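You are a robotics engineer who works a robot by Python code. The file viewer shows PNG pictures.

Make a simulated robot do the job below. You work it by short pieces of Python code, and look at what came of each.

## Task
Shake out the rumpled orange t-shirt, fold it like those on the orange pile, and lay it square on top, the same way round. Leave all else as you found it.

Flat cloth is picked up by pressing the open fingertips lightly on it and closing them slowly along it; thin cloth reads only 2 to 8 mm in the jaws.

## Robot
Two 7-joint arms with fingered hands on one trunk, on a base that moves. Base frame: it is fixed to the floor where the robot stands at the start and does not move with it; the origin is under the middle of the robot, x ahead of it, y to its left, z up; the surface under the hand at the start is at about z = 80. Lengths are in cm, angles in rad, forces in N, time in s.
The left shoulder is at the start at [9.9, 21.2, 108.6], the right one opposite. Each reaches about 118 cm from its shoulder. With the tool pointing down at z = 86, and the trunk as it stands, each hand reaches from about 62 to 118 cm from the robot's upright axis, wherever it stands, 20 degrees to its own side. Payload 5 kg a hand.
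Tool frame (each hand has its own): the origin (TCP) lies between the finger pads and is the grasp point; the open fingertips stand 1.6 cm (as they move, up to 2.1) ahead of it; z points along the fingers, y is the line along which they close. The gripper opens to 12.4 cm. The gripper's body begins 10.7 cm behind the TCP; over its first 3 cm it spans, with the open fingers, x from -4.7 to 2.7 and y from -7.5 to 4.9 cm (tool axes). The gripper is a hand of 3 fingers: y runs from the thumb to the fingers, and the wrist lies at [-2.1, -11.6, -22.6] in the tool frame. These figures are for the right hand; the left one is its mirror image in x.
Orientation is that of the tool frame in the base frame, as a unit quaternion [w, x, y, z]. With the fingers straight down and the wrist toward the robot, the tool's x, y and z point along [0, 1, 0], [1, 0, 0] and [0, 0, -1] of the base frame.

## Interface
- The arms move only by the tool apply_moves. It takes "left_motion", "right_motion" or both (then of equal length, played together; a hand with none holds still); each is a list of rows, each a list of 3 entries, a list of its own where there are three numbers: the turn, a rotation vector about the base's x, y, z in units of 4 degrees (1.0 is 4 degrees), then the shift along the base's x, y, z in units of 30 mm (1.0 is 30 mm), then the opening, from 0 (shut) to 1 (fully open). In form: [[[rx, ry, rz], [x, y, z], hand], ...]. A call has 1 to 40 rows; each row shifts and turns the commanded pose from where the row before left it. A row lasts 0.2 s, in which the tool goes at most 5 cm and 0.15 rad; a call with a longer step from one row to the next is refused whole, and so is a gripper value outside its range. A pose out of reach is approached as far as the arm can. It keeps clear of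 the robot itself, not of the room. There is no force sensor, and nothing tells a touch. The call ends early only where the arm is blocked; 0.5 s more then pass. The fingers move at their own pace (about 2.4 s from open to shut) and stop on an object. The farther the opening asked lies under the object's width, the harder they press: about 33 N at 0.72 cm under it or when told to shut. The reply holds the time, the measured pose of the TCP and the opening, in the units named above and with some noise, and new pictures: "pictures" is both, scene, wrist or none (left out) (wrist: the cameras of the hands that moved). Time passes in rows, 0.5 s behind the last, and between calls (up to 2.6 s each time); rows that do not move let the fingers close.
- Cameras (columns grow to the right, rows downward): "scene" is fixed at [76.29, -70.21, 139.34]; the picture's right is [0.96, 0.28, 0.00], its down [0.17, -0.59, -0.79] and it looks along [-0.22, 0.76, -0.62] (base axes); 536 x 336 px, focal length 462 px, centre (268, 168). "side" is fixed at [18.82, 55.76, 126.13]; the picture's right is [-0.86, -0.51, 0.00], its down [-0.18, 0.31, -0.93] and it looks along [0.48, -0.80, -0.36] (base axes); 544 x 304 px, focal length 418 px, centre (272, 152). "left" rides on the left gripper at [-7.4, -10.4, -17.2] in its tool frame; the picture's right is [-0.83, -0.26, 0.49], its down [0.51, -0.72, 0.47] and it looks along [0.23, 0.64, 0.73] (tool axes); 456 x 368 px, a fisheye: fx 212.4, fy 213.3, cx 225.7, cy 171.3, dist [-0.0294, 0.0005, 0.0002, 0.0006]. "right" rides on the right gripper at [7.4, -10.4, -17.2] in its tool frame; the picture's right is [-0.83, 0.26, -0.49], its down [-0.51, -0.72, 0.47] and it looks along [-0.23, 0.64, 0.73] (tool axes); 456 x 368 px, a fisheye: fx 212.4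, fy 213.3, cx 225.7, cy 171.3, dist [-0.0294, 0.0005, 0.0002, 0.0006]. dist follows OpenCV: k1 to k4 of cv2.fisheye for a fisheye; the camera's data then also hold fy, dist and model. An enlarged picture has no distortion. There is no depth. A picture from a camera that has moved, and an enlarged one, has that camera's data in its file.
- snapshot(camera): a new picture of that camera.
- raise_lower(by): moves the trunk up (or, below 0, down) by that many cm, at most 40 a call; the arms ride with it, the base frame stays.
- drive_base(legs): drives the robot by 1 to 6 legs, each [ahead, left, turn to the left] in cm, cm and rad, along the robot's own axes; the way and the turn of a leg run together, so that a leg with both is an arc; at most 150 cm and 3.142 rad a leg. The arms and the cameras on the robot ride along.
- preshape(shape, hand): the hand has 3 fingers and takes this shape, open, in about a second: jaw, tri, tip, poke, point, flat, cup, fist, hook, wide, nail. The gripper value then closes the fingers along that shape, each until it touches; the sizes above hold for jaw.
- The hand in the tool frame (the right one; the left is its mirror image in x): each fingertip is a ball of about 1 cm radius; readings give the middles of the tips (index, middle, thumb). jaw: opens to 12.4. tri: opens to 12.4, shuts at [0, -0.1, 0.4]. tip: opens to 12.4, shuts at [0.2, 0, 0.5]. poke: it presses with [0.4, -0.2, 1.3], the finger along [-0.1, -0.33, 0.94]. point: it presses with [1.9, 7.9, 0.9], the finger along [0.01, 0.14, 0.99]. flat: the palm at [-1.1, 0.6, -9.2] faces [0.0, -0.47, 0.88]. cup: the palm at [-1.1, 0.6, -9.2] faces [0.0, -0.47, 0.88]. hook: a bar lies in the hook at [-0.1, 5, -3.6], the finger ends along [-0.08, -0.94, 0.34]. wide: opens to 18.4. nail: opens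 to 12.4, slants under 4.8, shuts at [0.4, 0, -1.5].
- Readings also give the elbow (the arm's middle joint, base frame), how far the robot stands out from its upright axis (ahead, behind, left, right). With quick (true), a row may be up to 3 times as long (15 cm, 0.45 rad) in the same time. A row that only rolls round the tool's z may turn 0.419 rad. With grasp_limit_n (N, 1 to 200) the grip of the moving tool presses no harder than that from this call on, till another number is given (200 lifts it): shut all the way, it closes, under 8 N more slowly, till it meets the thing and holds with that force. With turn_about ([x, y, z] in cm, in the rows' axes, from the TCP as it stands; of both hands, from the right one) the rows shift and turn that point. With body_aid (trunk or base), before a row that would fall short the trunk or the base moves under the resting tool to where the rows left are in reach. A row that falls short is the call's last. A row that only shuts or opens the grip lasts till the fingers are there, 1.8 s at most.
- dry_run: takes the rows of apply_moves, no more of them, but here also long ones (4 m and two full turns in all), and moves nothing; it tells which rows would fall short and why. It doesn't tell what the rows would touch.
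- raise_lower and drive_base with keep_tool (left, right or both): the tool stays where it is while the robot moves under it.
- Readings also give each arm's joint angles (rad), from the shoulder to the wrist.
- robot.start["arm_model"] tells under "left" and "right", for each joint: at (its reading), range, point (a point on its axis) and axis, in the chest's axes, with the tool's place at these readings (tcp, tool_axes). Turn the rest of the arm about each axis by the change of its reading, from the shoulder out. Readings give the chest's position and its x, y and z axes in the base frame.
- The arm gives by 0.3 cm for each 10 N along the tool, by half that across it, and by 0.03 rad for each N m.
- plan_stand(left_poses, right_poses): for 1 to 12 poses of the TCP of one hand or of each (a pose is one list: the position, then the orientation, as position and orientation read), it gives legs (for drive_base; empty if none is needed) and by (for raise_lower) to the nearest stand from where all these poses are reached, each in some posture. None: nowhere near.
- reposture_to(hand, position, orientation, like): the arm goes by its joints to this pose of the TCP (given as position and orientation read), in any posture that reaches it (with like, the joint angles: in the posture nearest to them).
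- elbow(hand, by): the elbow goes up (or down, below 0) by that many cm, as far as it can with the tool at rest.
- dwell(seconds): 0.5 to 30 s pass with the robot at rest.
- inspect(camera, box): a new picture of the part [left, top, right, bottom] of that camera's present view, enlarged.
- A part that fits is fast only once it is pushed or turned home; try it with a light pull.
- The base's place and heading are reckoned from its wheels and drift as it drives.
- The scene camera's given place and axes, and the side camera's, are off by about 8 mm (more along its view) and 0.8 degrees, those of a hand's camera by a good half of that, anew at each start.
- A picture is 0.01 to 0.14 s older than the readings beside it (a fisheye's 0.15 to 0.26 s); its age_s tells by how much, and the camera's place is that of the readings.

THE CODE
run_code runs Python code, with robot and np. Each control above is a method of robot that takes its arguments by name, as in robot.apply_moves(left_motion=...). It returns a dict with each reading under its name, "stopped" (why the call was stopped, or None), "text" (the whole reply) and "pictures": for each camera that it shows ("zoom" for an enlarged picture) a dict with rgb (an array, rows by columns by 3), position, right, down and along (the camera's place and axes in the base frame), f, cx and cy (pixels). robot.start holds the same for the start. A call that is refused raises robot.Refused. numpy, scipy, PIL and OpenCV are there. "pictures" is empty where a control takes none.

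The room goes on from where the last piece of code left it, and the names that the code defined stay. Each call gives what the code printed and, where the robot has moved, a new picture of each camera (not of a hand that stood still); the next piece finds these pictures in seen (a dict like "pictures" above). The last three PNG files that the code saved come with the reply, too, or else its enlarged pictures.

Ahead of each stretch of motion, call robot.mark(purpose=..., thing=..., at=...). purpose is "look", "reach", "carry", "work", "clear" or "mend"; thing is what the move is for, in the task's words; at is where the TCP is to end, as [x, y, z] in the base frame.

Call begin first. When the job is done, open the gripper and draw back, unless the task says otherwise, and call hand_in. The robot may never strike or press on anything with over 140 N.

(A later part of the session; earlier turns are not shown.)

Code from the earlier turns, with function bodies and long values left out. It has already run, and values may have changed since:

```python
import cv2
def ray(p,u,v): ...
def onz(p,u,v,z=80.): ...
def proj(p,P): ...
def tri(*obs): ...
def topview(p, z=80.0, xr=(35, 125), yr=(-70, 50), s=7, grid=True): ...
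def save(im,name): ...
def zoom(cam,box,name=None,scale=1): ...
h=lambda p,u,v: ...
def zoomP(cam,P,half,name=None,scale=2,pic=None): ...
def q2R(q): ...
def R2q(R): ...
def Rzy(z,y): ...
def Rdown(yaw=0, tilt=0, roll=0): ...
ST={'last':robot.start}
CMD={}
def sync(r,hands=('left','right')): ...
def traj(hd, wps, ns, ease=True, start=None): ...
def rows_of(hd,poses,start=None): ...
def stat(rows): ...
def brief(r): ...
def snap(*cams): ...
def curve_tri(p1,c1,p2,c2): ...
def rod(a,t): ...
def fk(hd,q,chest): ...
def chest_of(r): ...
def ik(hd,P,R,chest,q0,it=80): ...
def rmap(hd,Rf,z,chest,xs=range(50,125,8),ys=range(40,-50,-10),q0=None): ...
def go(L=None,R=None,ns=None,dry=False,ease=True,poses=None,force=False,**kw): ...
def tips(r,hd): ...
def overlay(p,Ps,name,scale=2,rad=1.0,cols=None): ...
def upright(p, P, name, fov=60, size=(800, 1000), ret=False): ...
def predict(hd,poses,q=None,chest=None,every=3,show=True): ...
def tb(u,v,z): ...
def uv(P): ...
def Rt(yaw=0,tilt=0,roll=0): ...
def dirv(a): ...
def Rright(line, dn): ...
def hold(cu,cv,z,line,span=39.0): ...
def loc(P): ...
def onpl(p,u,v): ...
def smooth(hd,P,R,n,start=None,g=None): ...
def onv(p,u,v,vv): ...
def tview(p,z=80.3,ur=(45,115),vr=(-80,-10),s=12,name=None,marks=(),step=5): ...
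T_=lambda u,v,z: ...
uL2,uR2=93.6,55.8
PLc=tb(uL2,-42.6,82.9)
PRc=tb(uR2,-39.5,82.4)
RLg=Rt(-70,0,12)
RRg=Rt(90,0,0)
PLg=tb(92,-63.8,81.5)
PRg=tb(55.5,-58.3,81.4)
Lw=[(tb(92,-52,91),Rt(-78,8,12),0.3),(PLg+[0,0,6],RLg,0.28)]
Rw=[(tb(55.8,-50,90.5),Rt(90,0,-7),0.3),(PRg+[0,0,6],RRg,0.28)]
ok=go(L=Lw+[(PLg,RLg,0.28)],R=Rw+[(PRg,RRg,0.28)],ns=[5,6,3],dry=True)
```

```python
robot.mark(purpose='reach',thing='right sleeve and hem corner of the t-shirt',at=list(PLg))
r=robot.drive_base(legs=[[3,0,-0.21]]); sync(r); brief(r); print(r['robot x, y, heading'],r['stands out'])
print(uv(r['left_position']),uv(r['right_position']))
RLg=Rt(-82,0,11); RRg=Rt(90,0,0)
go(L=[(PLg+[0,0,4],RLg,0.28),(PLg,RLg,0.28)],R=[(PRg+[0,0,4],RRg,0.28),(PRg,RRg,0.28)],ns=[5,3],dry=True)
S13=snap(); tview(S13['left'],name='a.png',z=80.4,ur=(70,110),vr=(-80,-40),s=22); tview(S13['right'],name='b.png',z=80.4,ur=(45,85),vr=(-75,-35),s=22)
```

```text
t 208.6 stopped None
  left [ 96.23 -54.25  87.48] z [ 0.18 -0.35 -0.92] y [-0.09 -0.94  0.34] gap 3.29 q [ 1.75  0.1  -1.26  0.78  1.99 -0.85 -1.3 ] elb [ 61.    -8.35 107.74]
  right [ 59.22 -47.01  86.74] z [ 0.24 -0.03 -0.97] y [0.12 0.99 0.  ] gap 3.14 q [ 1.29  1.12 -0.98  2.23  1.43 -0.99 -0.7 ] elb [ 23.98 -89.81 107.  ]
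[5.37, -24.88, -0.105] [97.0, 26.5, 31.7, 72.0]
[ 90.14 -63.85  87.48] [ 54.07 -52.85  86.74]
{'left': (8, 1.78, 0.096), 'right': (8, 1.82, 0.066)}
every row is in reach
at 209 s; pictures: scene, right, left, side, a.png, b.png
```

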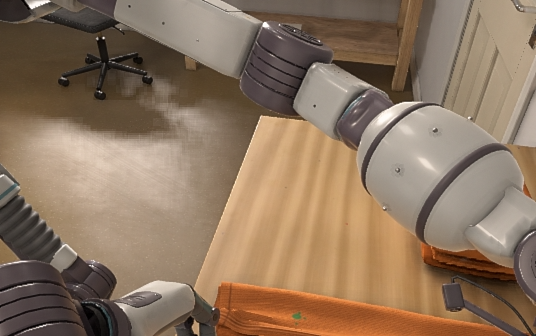

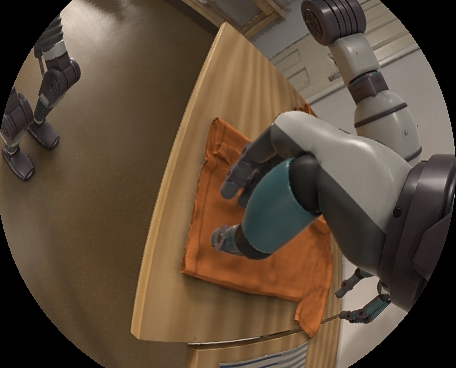

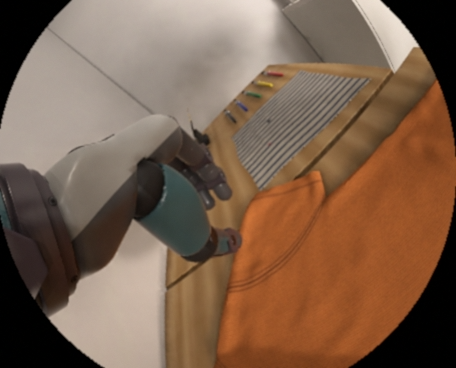

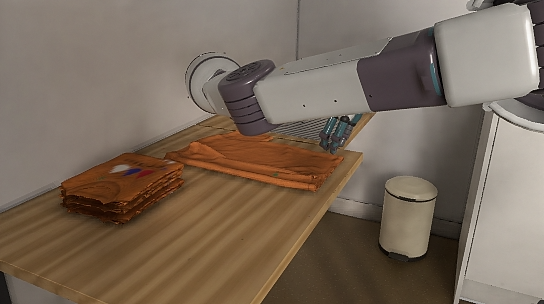

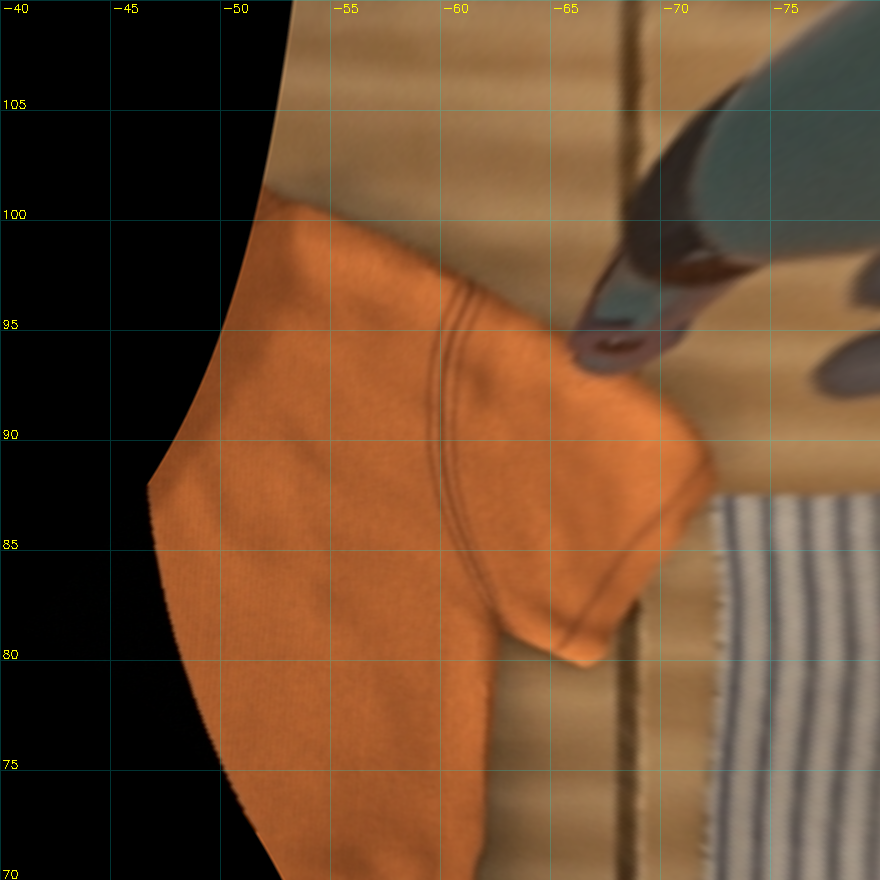

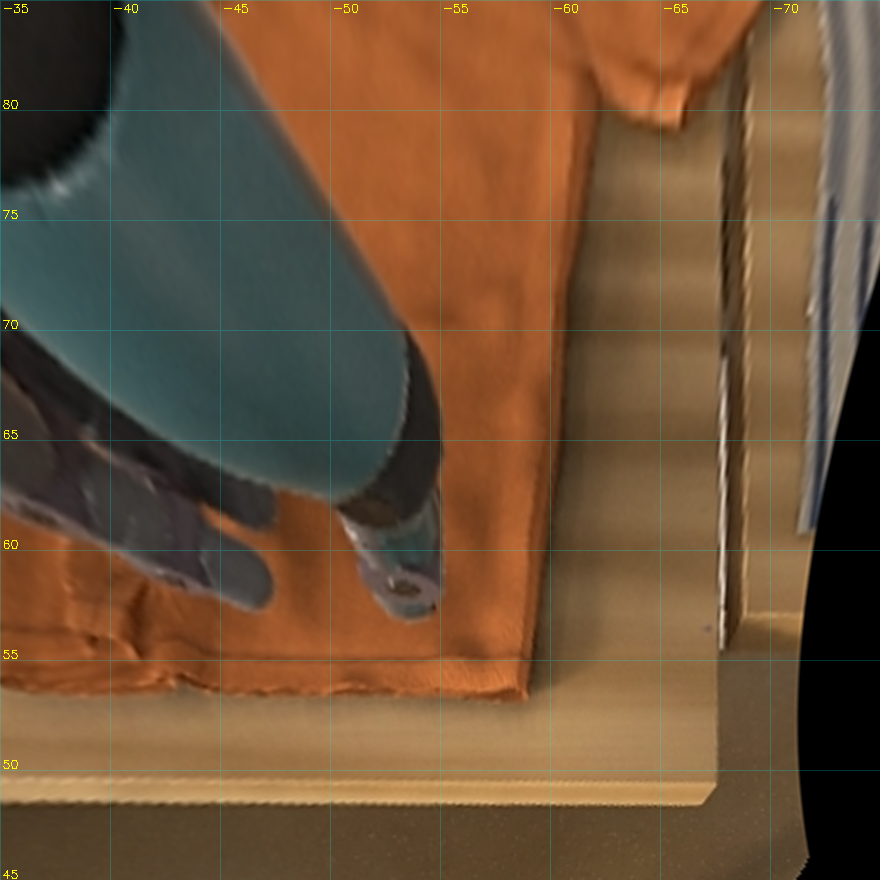

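```python
for u,v in [(215,118),(235,130)]: print('F fold',uv(onz(S13['right'],u,v,81.0)))
RLg=Rt(-88,0,11); RRg=Rt(85,0,0)
PLg=tb(90.5,-64.8,81.5); PRg=tb(55.5,-57.8,81.4)
Lw=[(PLg+[0,0,3],RLg,0.26),(PLg,RLg,0.26),(PLg+tb(0,1.1,0),RLg,0.0),(None,None,0.0)]
Rw=[(PRg+[0,0,3],RRg,0.22),(PRg,RRg,0.22),(PRg,RRg,0.0),(None,None,0.0)]
if go(L=Lw,R=Rw,ns=[5,4,7,2],dry=True):
    r=go(L=Lw,R=Rw,ns=[5,4,7,2],grasp_limit_n=12)
    print(uv(tips(r,'left')),uv(tips(r,'right')))
    zl=zoomP('left',CMD['left'][0],60,'a.png')
    zr=zoomP('right',CMD['right'][0],60,'b.png')
```

```text
F fold [ 53.83 -34.92  81.  ]
F fold [ 58.45 -34.32  81.  ]
{'left': (18, 0.99, 0.083), 'right': (18, 1.62, 0.056)}
every row is in reach
{'left': (18, 0.99, 0.083), 'right': (18, 1.62, 0.056)}
t 213.4 stopped None
  left [ 96.59 -54.06  81.65] z [ 0.19  0.02 -0.98] y [ 0.14 -0.99  0.  ] gap 1.25 q [ 1.85  0.01 -1.56  0.73  1.71 -0.79 -0.79] elb [ 61.18 -12.7  111.53]
  right [ 61.26 -51.6   81.63] z [ 0.   -0.01 -1.  ] y [-0.02  1.   -0.01] gap 0.78 q [ 1.3   1.04 -1.    1.93  1.72 -1.21 -1.  ] elb [ 27.06 -88.08 104.58]
[[ 89.82 -64.97  81.25]
 [ 92.19 -64.83  81.62]
 [ 90.43 -63.01  81.68]] [[ 54.91 -56.48  81.23]
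 [ 57.34 -56.66  81.29]
 [ 55.42 -58.29  81.53]]
at 214 s; pictures: scene, right, left, side, a.png, b.png
```

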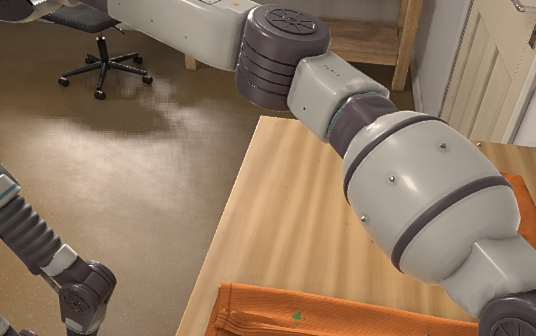

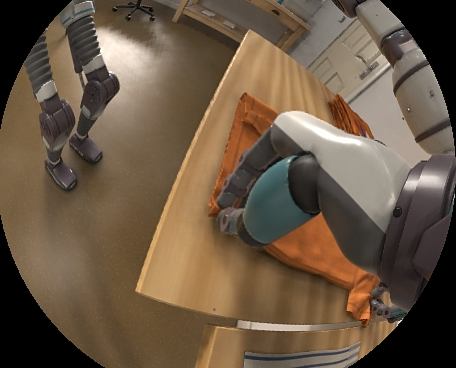

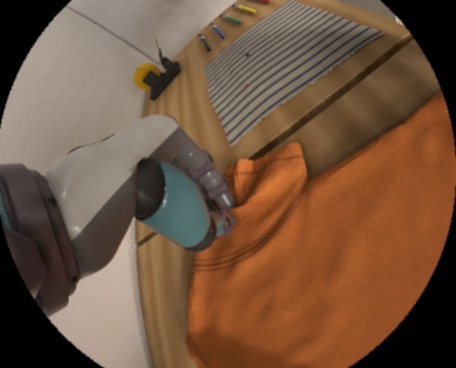

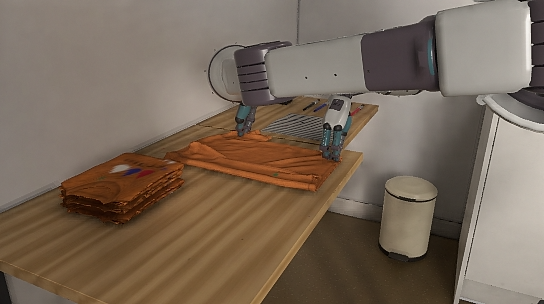

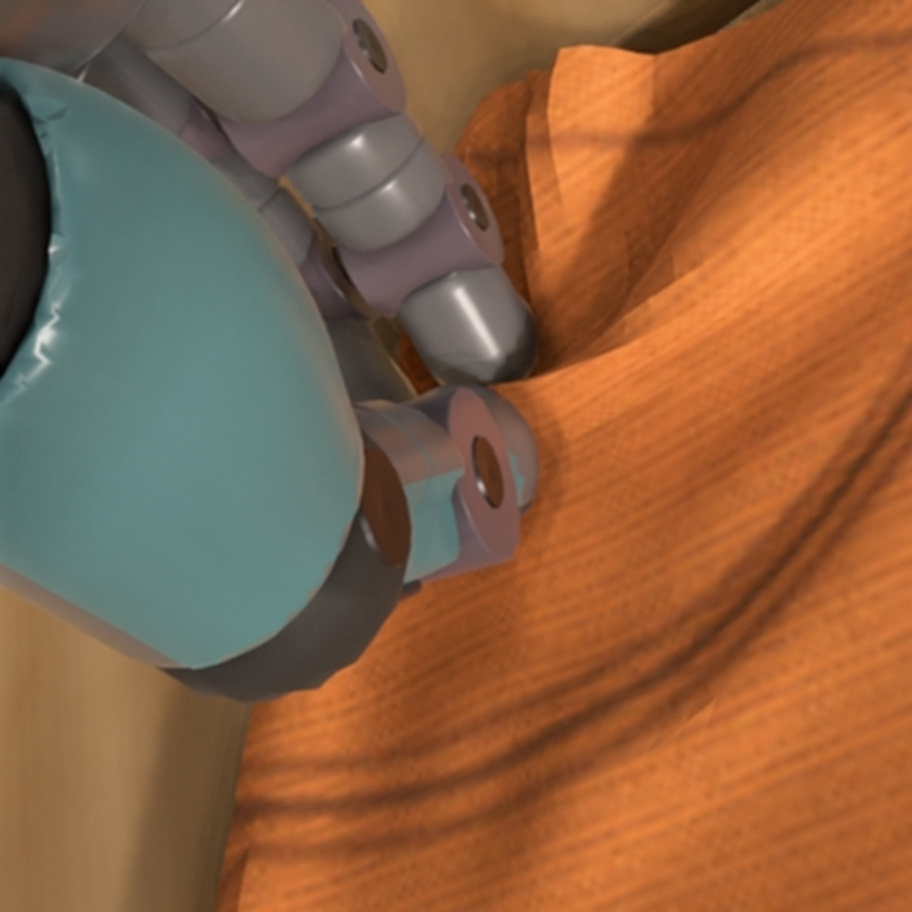

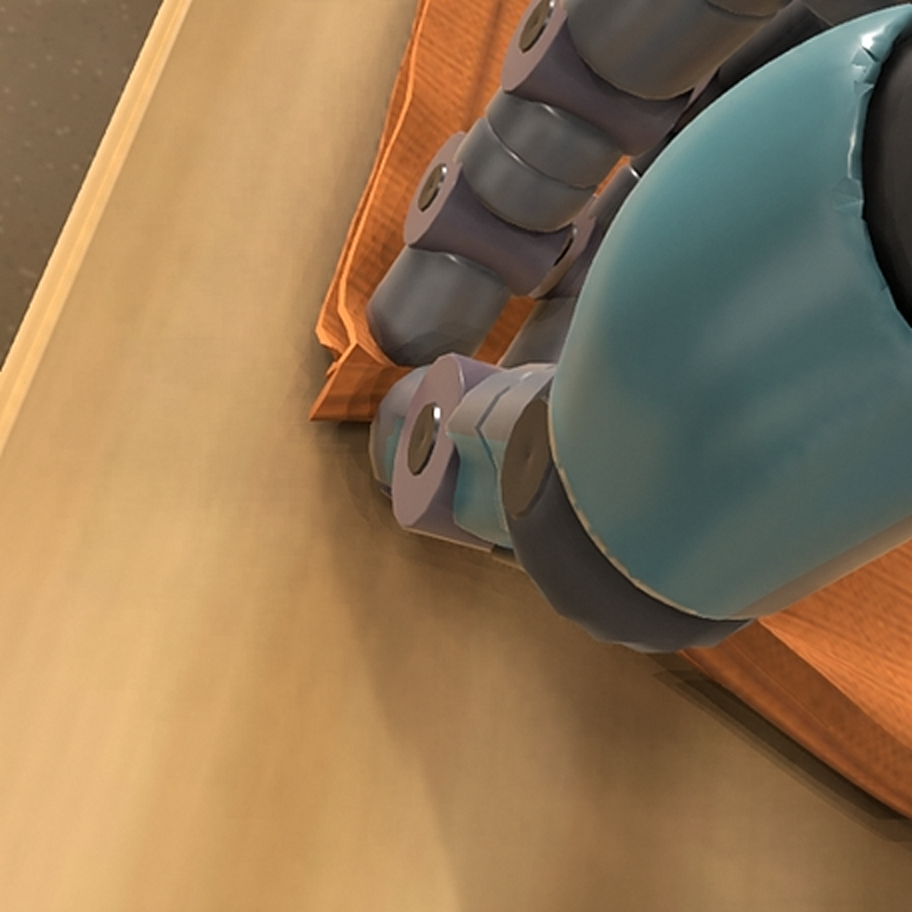

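```python
uL3,uR3=90.6,55.3
Lw=[(tb(uL3,-63.2,84.3),RLg,0),(tb(uL3,-59.5,88.0),Rt(-88,0,11),0)]
Rw=[(tb(uR3,-57.9,83.2),RRg,0),(tb(uR3,-56.0,85.0),Rt(88,0,0),0)]
robot.mark(purpose='work',thing='fold the right side of the t-shirt over its back',at=list(tb(uL3,-47,84)))
r=go(L=Lw,R=Rw,ns=[3,4])
zl=zoomP('left',CMD['left'][0]+[-3,0,-3],80,'a.png')
zr=zoomP('right',CMD['right'][0],60,'b.png')
zd=zoom('side',[160,100,360,200],'c.png',2)
```

```text
{'left': (7, 1.75, 0.0), 'right': (7, 0.88, 0.013)}
t 215.4 stopped None
  left [ 96.25 -49.92  87.96] z [ 0.19  0.02 -0.98] y [ 0.14 -0.99  0.  ] gap 0.74 q [ 1.93  0.14 -1.57  0.94  1.7  -0.83 -0.69] elb [ 62.41  -6.5  115.41]
  right [ 60.84 -50.01  85.07] z [-0. -0. -1.] y [-0.07  1.    0.  ] gap 0.49 q [ 1.36  1.02 -1.01  1.97  1.75 -1.26 -0.98] elb [ 28.29 -87.88 105.73]
at 216 s; pictures: scene, right, left, side, a.png, b.png, c.png
```

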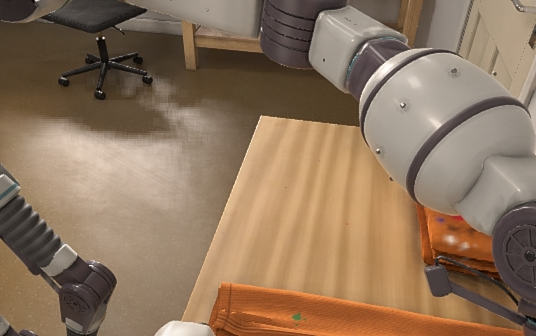

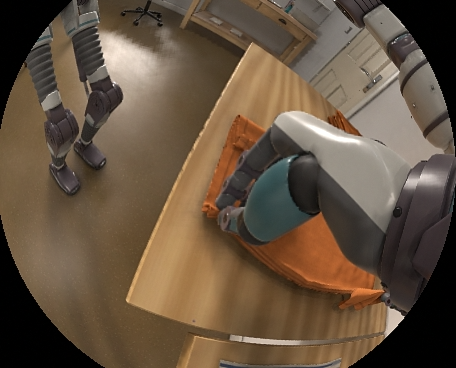

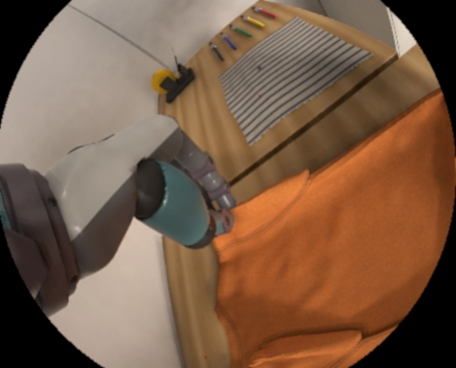

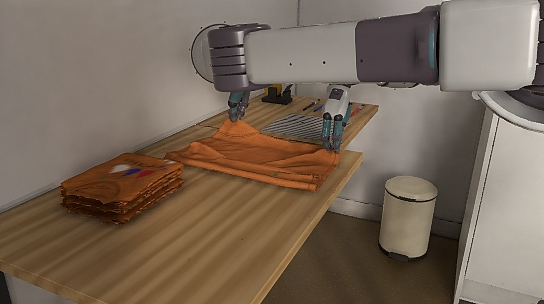

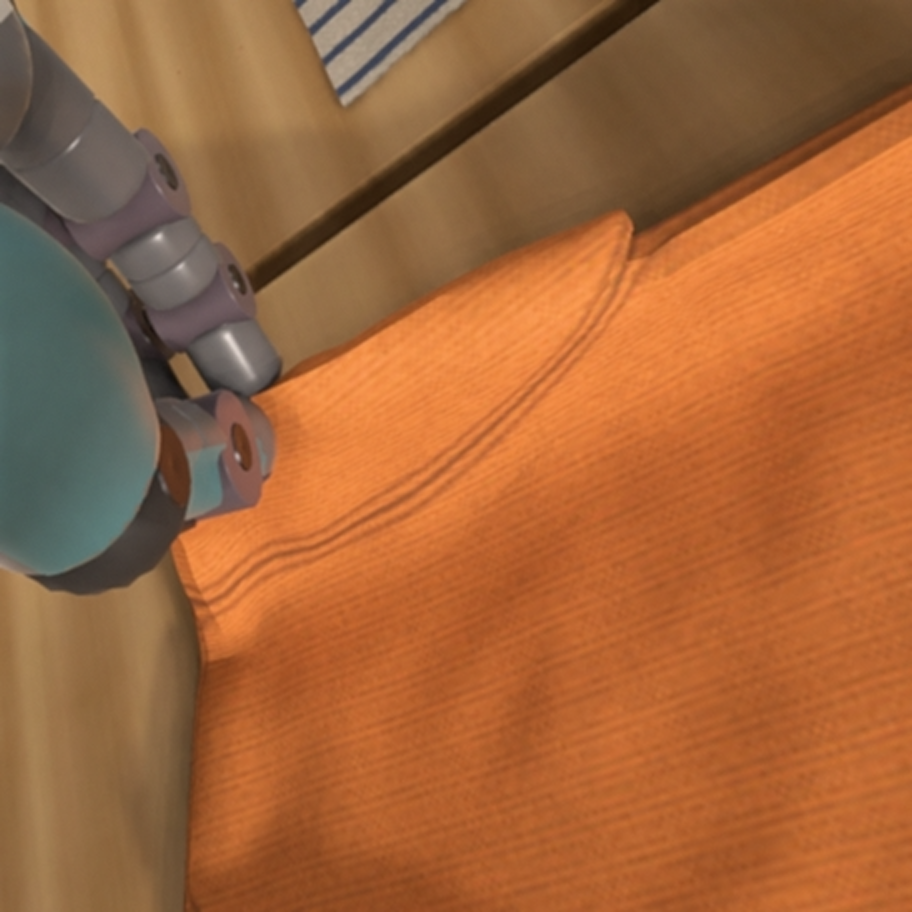

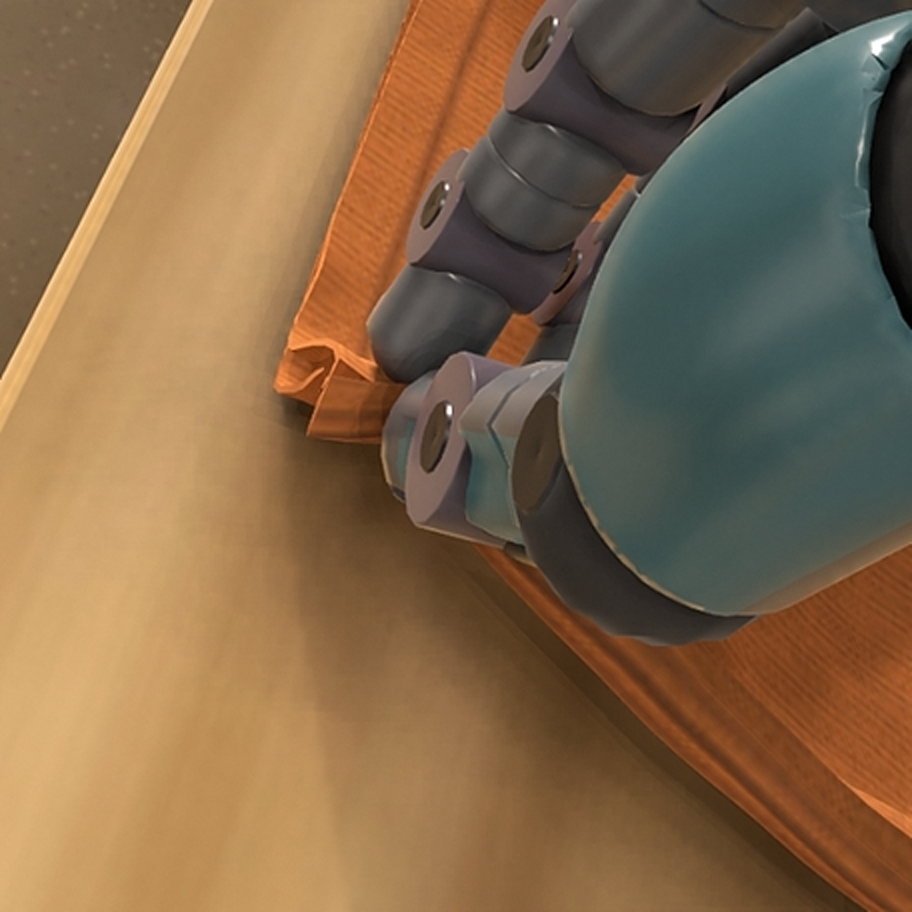

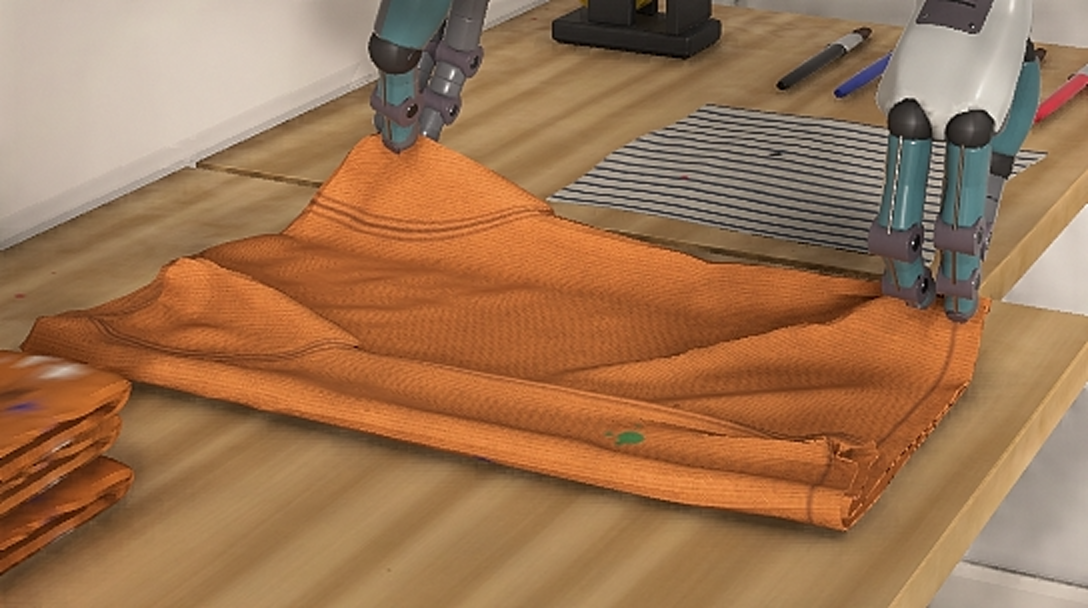

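```python
print({k:(np.round(uv(v[0]),2),v[2]) for k,v in CMD.items()})
for c in ['scene','side','left','right']:
    p=snap(c); save(p['rgb'],c+'.png') if False else None
```

```text
{'left': (array([ 90.6, -59.5,  88. ]), 0.0), 'right': (array([ 55.3, -56. ,  85. ]), 0.0)}
at 216 s; pictures: none, as the robot has not moved
```

```python
S=snap()
def up2(im): return cv2.resize(np.ascontiguousarray(im),None,fx=2,fy=2,interpolation=cv2.INTER_CUBIC)
save(up2(S['side']['rgb']),'side.png')
save(np.hstack([up2(S['left']['rgb']),up2(S['right']['rgb'])]),'hands.png')
save(up2(S['scene']['rgb']),'scene.png')
```

```text
at 216 s; pictures: side.png, hands.png, scene.png
```

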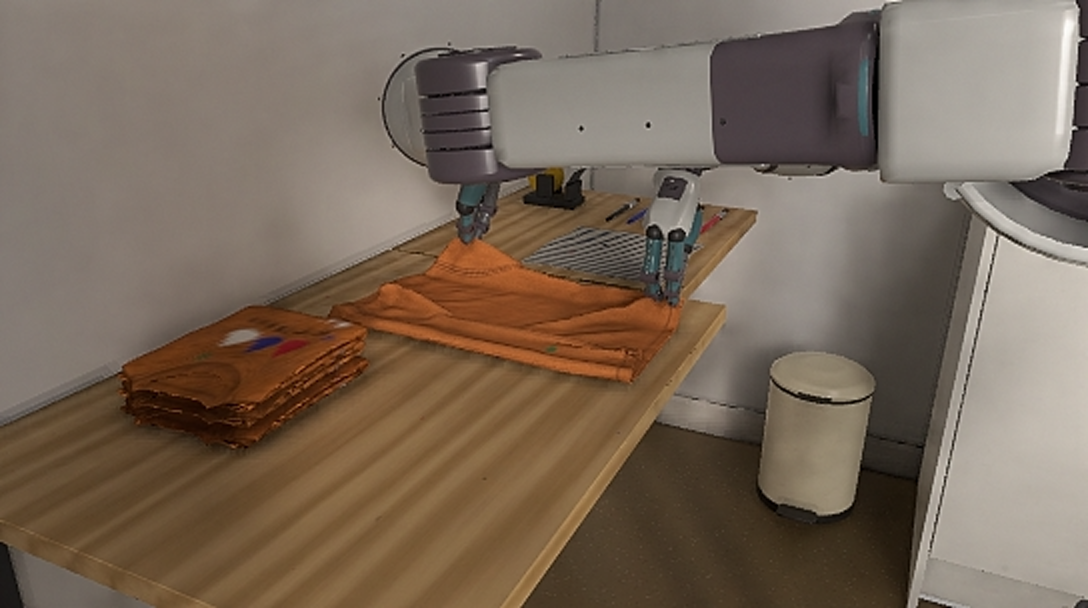

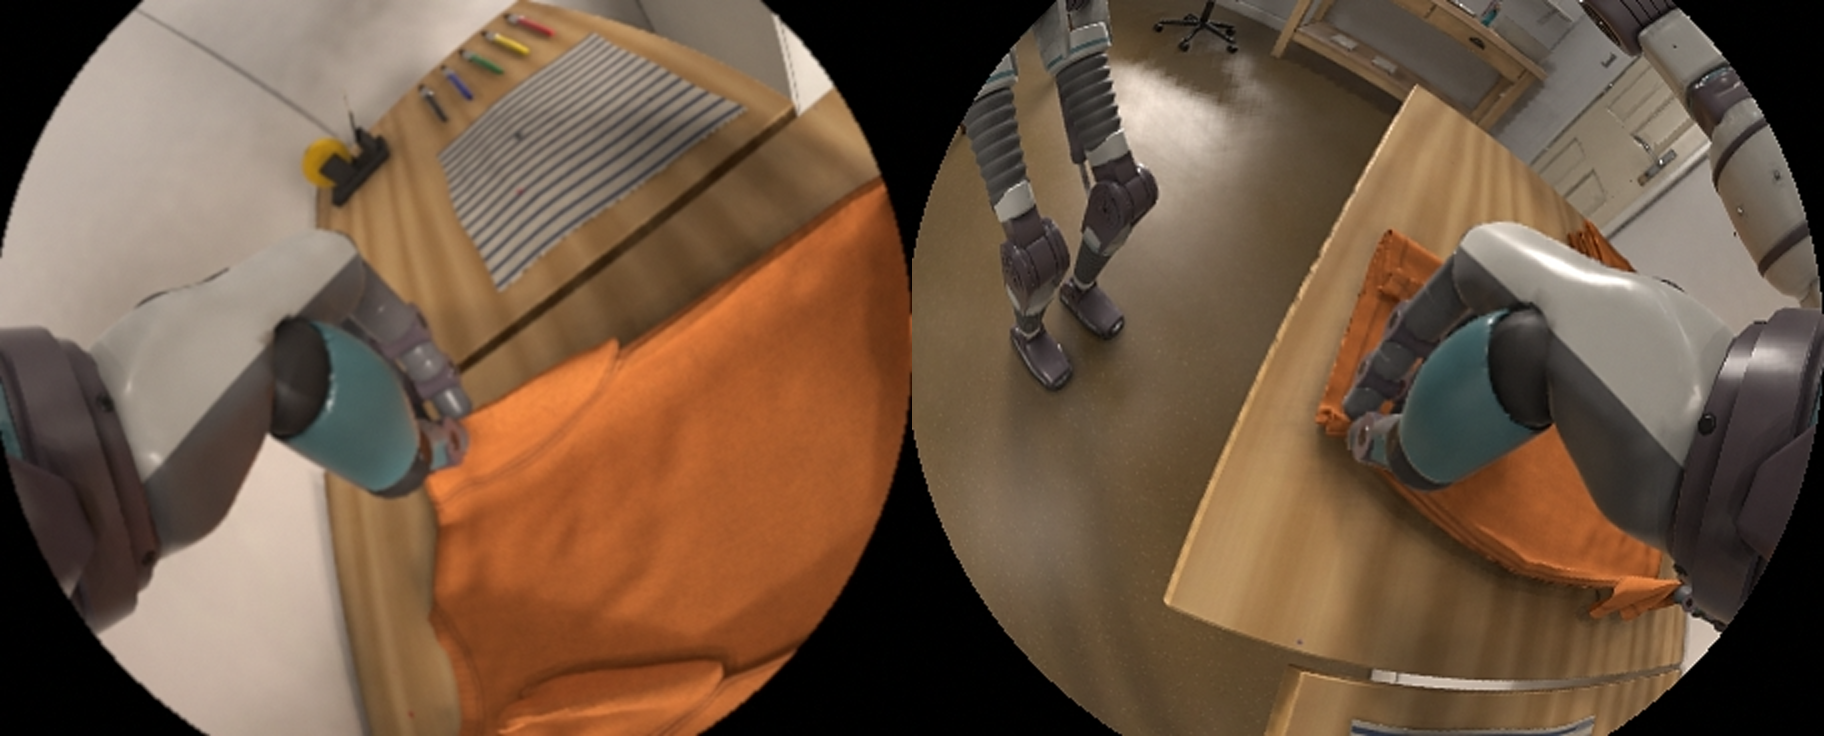

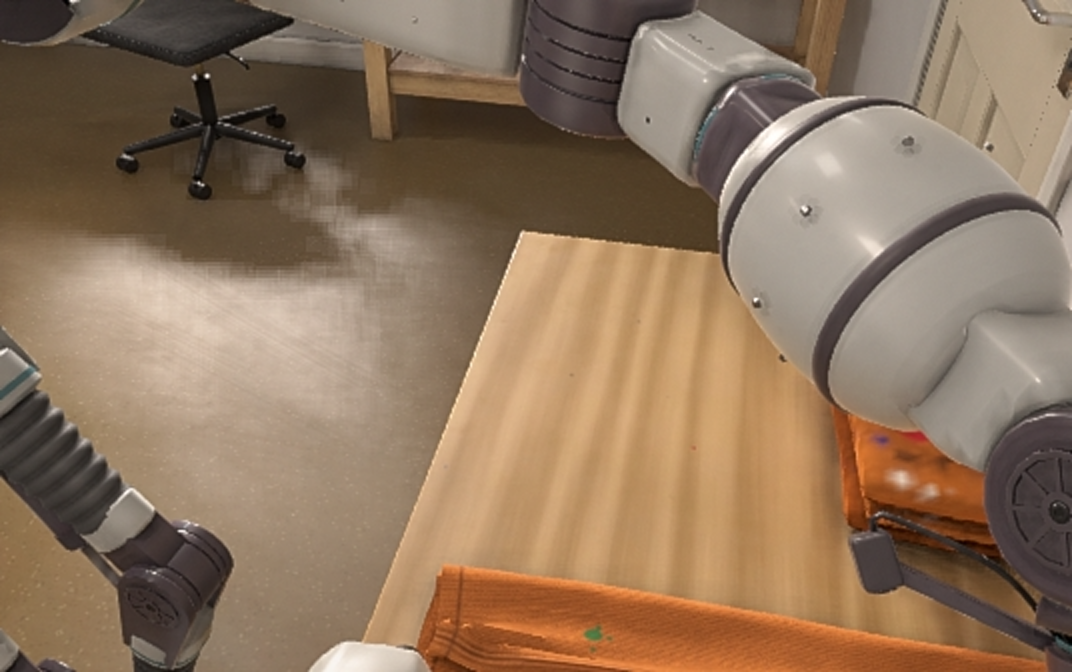

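```python
robot.mark(purpose='work',thing='fold the right side of the orange t-shirt onto its back',at=[float(x) for x in tb(90.6,-49.5,85.7)])
L=[(tb(90.6,-54.3,88.3),Rt(-88,0,11),0),(tb(90.6,-49.5,85.7),Rt(-88,0,11),0)]
R=[(tb(55.3,-53.2,85.0),None,0),(tb(55.3,-50.8,83.8),None,0)]
r=go(L=L,R=R,ns=[5,5],grasp_limit_n=12)
S=snap()
save(np.hstack([up2(S['left']['rgb']),up2(S['right']['rgb'])]),'hands.png')
zoomP('side',tb(78,-48,82),90,'side.png',2)
a=tview(S['left'],80.5,(45,110),(-70,-25),12); b=tview(S['right'],80.5,(45,110),(-70,-25),12)
save(np.hstack([a,b]),'tv.png')
```

```text
{'left': (10, 1.42, 0.0), 'right': (10, 0.74, 0.0)}
t 218.8 stopped None
  left [ 95.22 -39.95  85.77] z [ 0.19  0.02 -0.98] y [ 0.14 -0.99  0.  ] gap 0.74 q [ 1.89  0.35 -1.57  1.14  1.68 -0.81 -0.7 ] elb [ 62.02   3.66 113.93]
  right [ 60.23 -44.76  83.71] z [-0. -0. -1.] y [-0.07  1.    0.  ] gap 0.28 q [ 1.35  0.95 -1.03  2.    1.67 -1.23 -0.88] elb [ 30.5  -86.06 103.4 ]
at 219 s; pictures: scene, right, left, side, hands.png, side.png, tv.png
```

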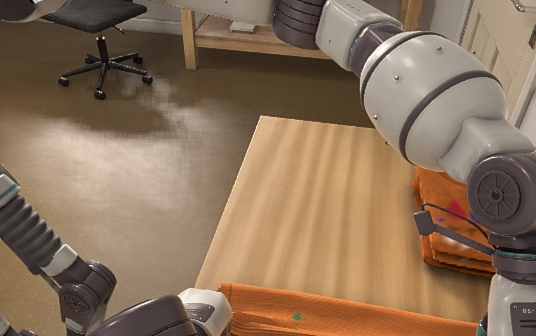

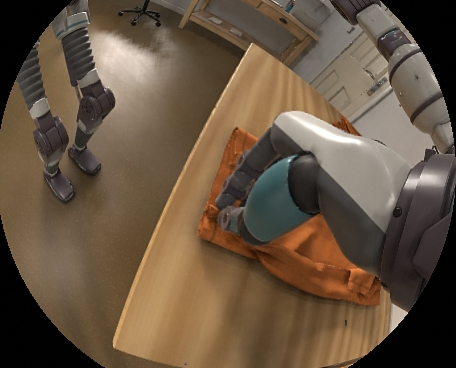

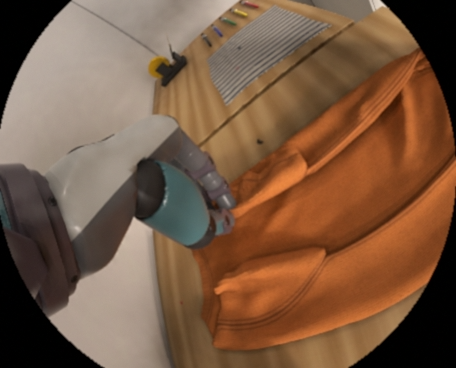

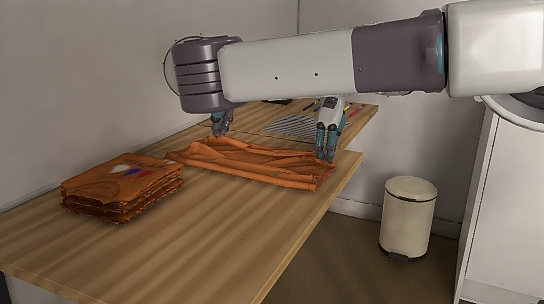

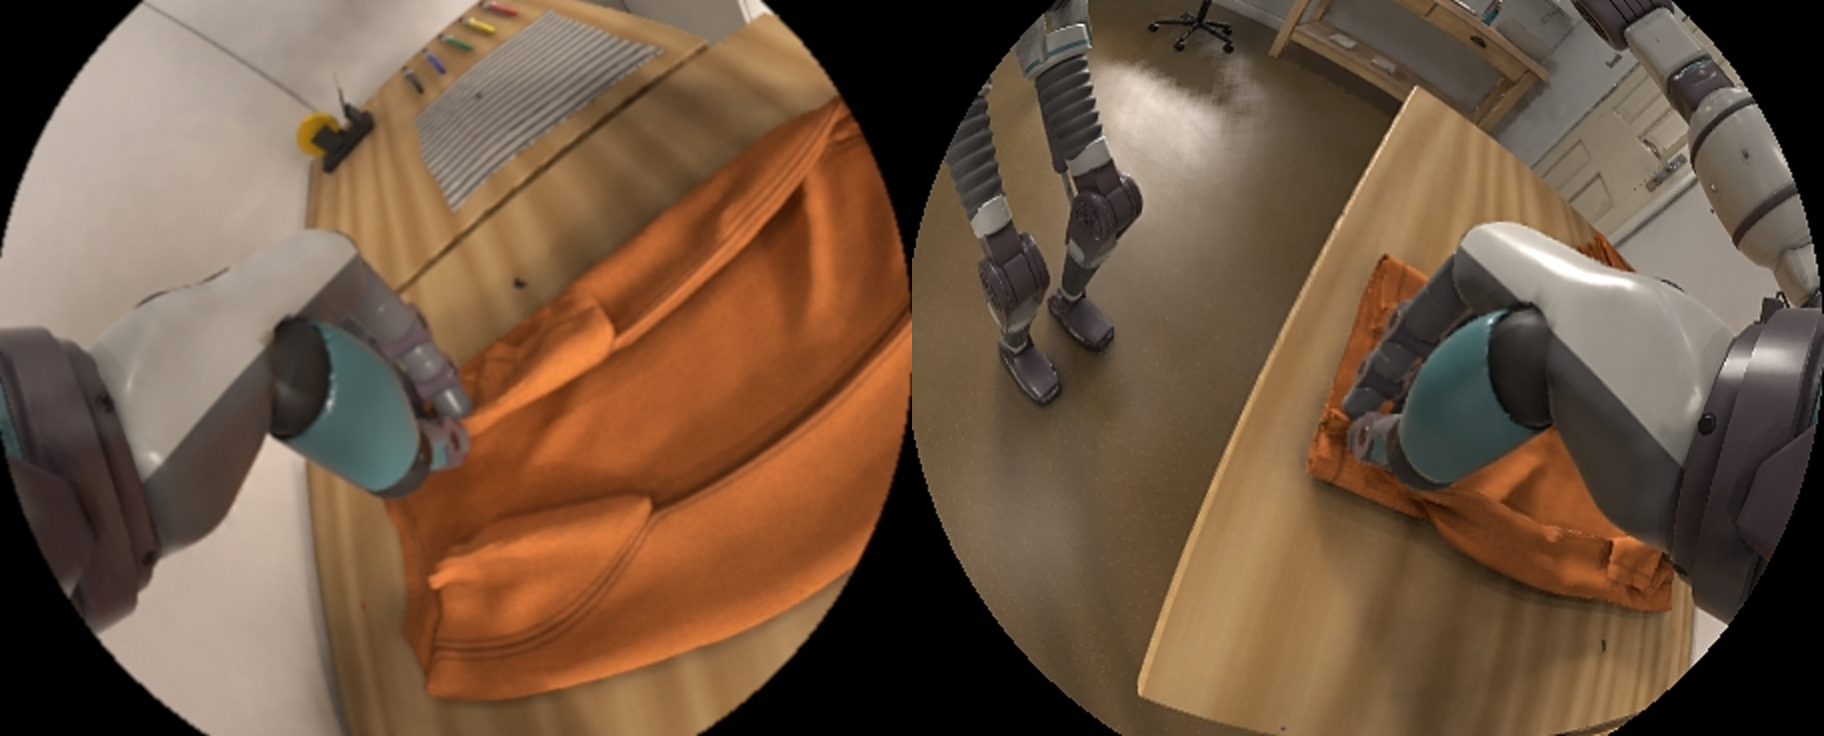

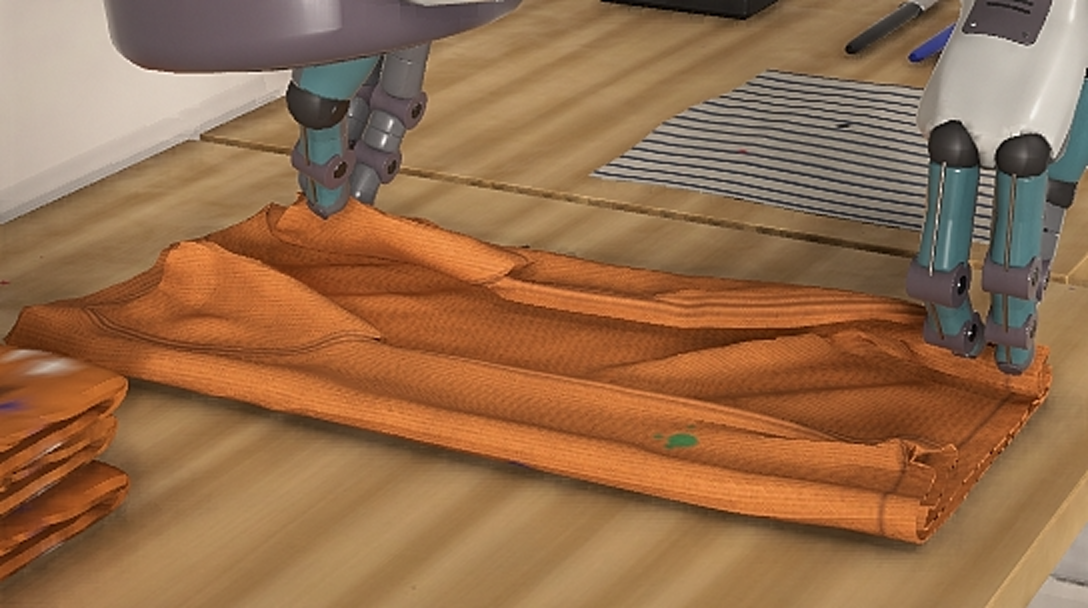

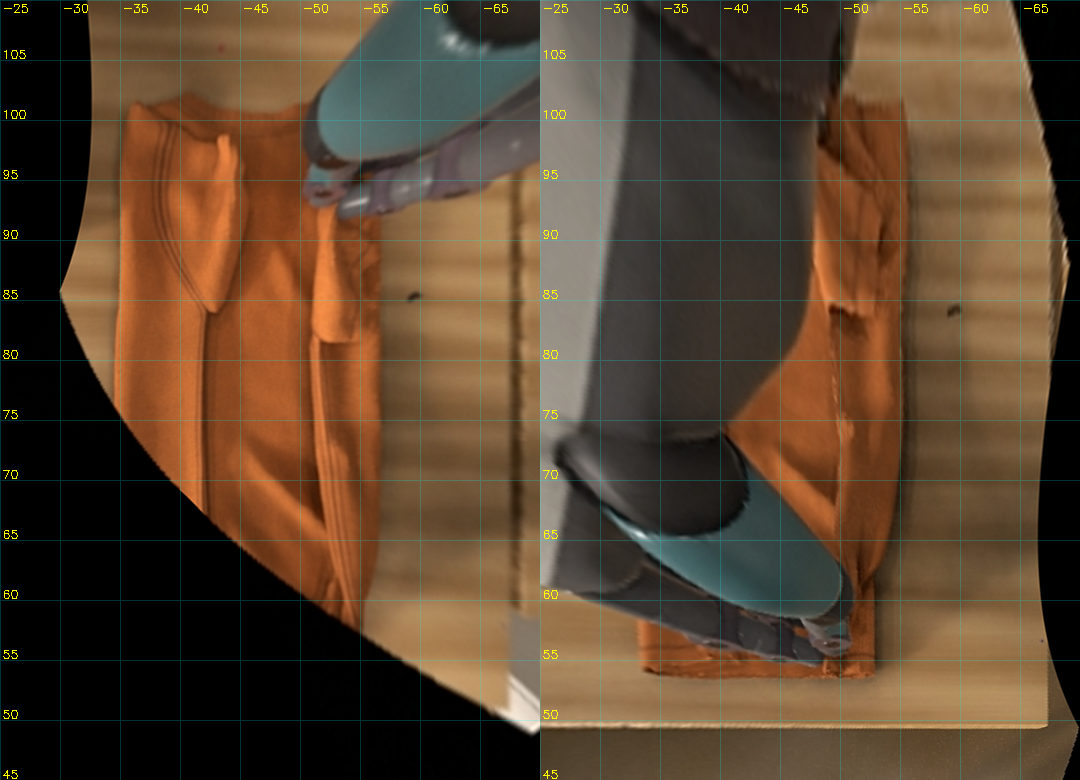

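```python
z1=zoomP('side',tb(60,-48,82),45,'z1.png',2)
z2=zoom('right',[170,150,330,310],'z2.png',2)
z3=zoom('left',[280,20,456,200],'z3.png',2)
print(z1['rgb'].shape,z2['rgb'].shape,z3['rgb'].shape)
print(np.round([uv(p) for p in tips(ST['last'],'right')],2)); print(np.round([uv(p) for p in tips(ST['last'],'left')],2))
```

```text
(304, 544, 3) (456, 456, 3) (456, 456, 3)
[[ 54.48 -49.7   83.21]
 [ 56.98 -50.11  83.43]
 [ 55.27 -51.37  83.51]]
[[ 89.95 -50.65  85.31]
 [ 92.25 -50.35  85.87]
 [ 90.58 -48.97  85.66]]
at 219 s; pictures: z1.png, z2.png, z3.png
```

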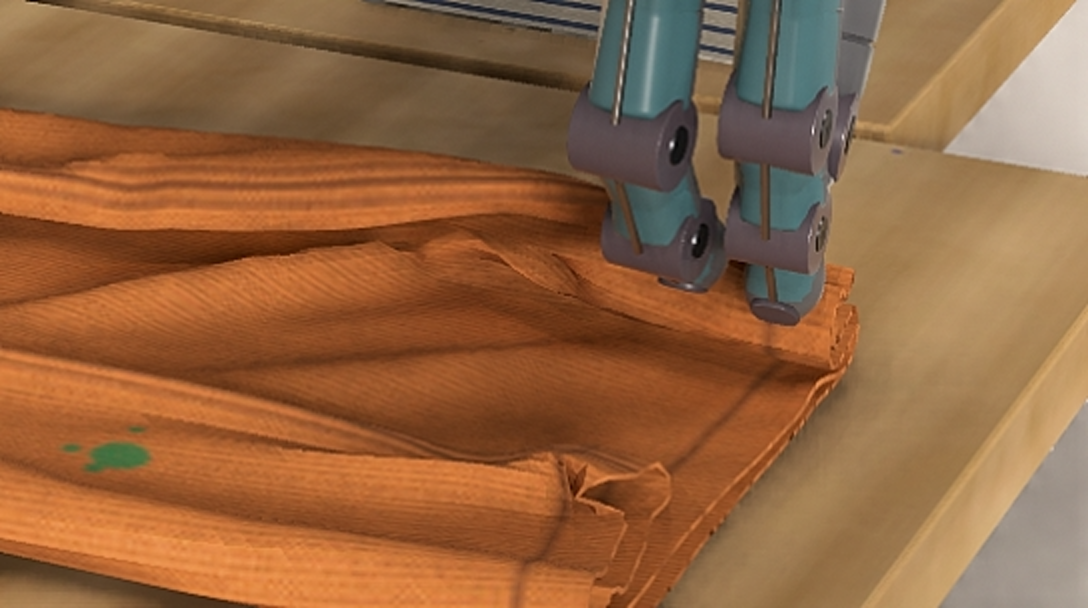

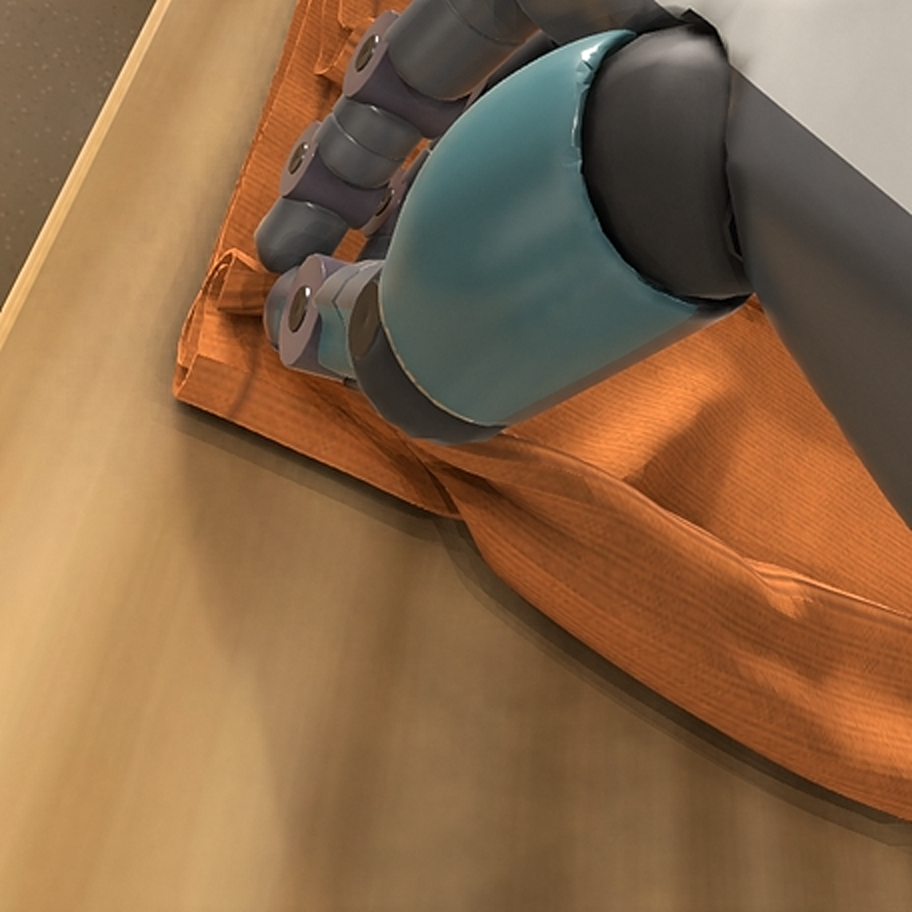

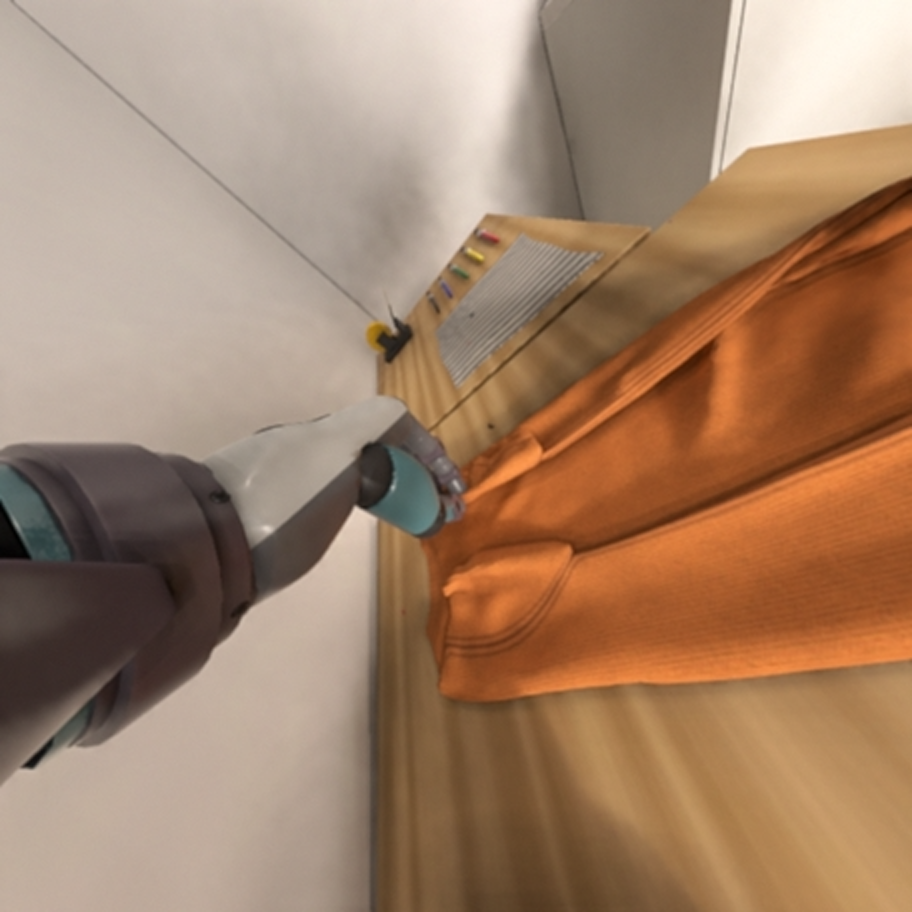

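```python
robot.mark(purpose='work',thing='fold the right side of the orange t-shirt onto its back',at=[float(x) for x in tb(90.6,-46.8,83.8)])
L=[(tb(90.6,-46.8,83.8),Rt(-88,0,11),0)]
R=[(tb(55.3,-50.6,83.3),None,0)]
r=go(L=L,R=R,ns=[5],grasp_limit_n=12)
S=snap()
zoomP('side',tb(78,-48,82),90,'side.png',2)
a=tview(S['left'],81,(45,110),(-70,-25),12); b=tview(S['right'],81,(45,110),(-70,-25),12)
save(np.hstack([a,b]),'tv.png')
z2=zoom('right',[200,180,400,330],'z2.png',2)
```

```text
{'left': (5, 0.98, 0.0), 'right': (5, 0.16, 0.0)}
t 220.4 stopped None
  left [ 94.87 -37.22  83.77] z [ 0.19  0.02 -0.98] y [ 0.14 -0.99  0.  ] gap 0.74 q [ 1.87  0.4  -1.58  1.18  1.69 -0.79 -0.72] elb [ 61.07   5.78 112.96]
  right [ 60.24 -44.69  83.48] z [-0. -0. -1.] y [-0.07  1.   -0.  ] gap 0.28 q [ 1.35  0.95 -1.04  2.    1.66 -1.23 -0.88] elb [ 30.7  -85.87 103.49]
at 221 s; pictures: scene, right, left, side, side.png, tv.png, z2.png
```

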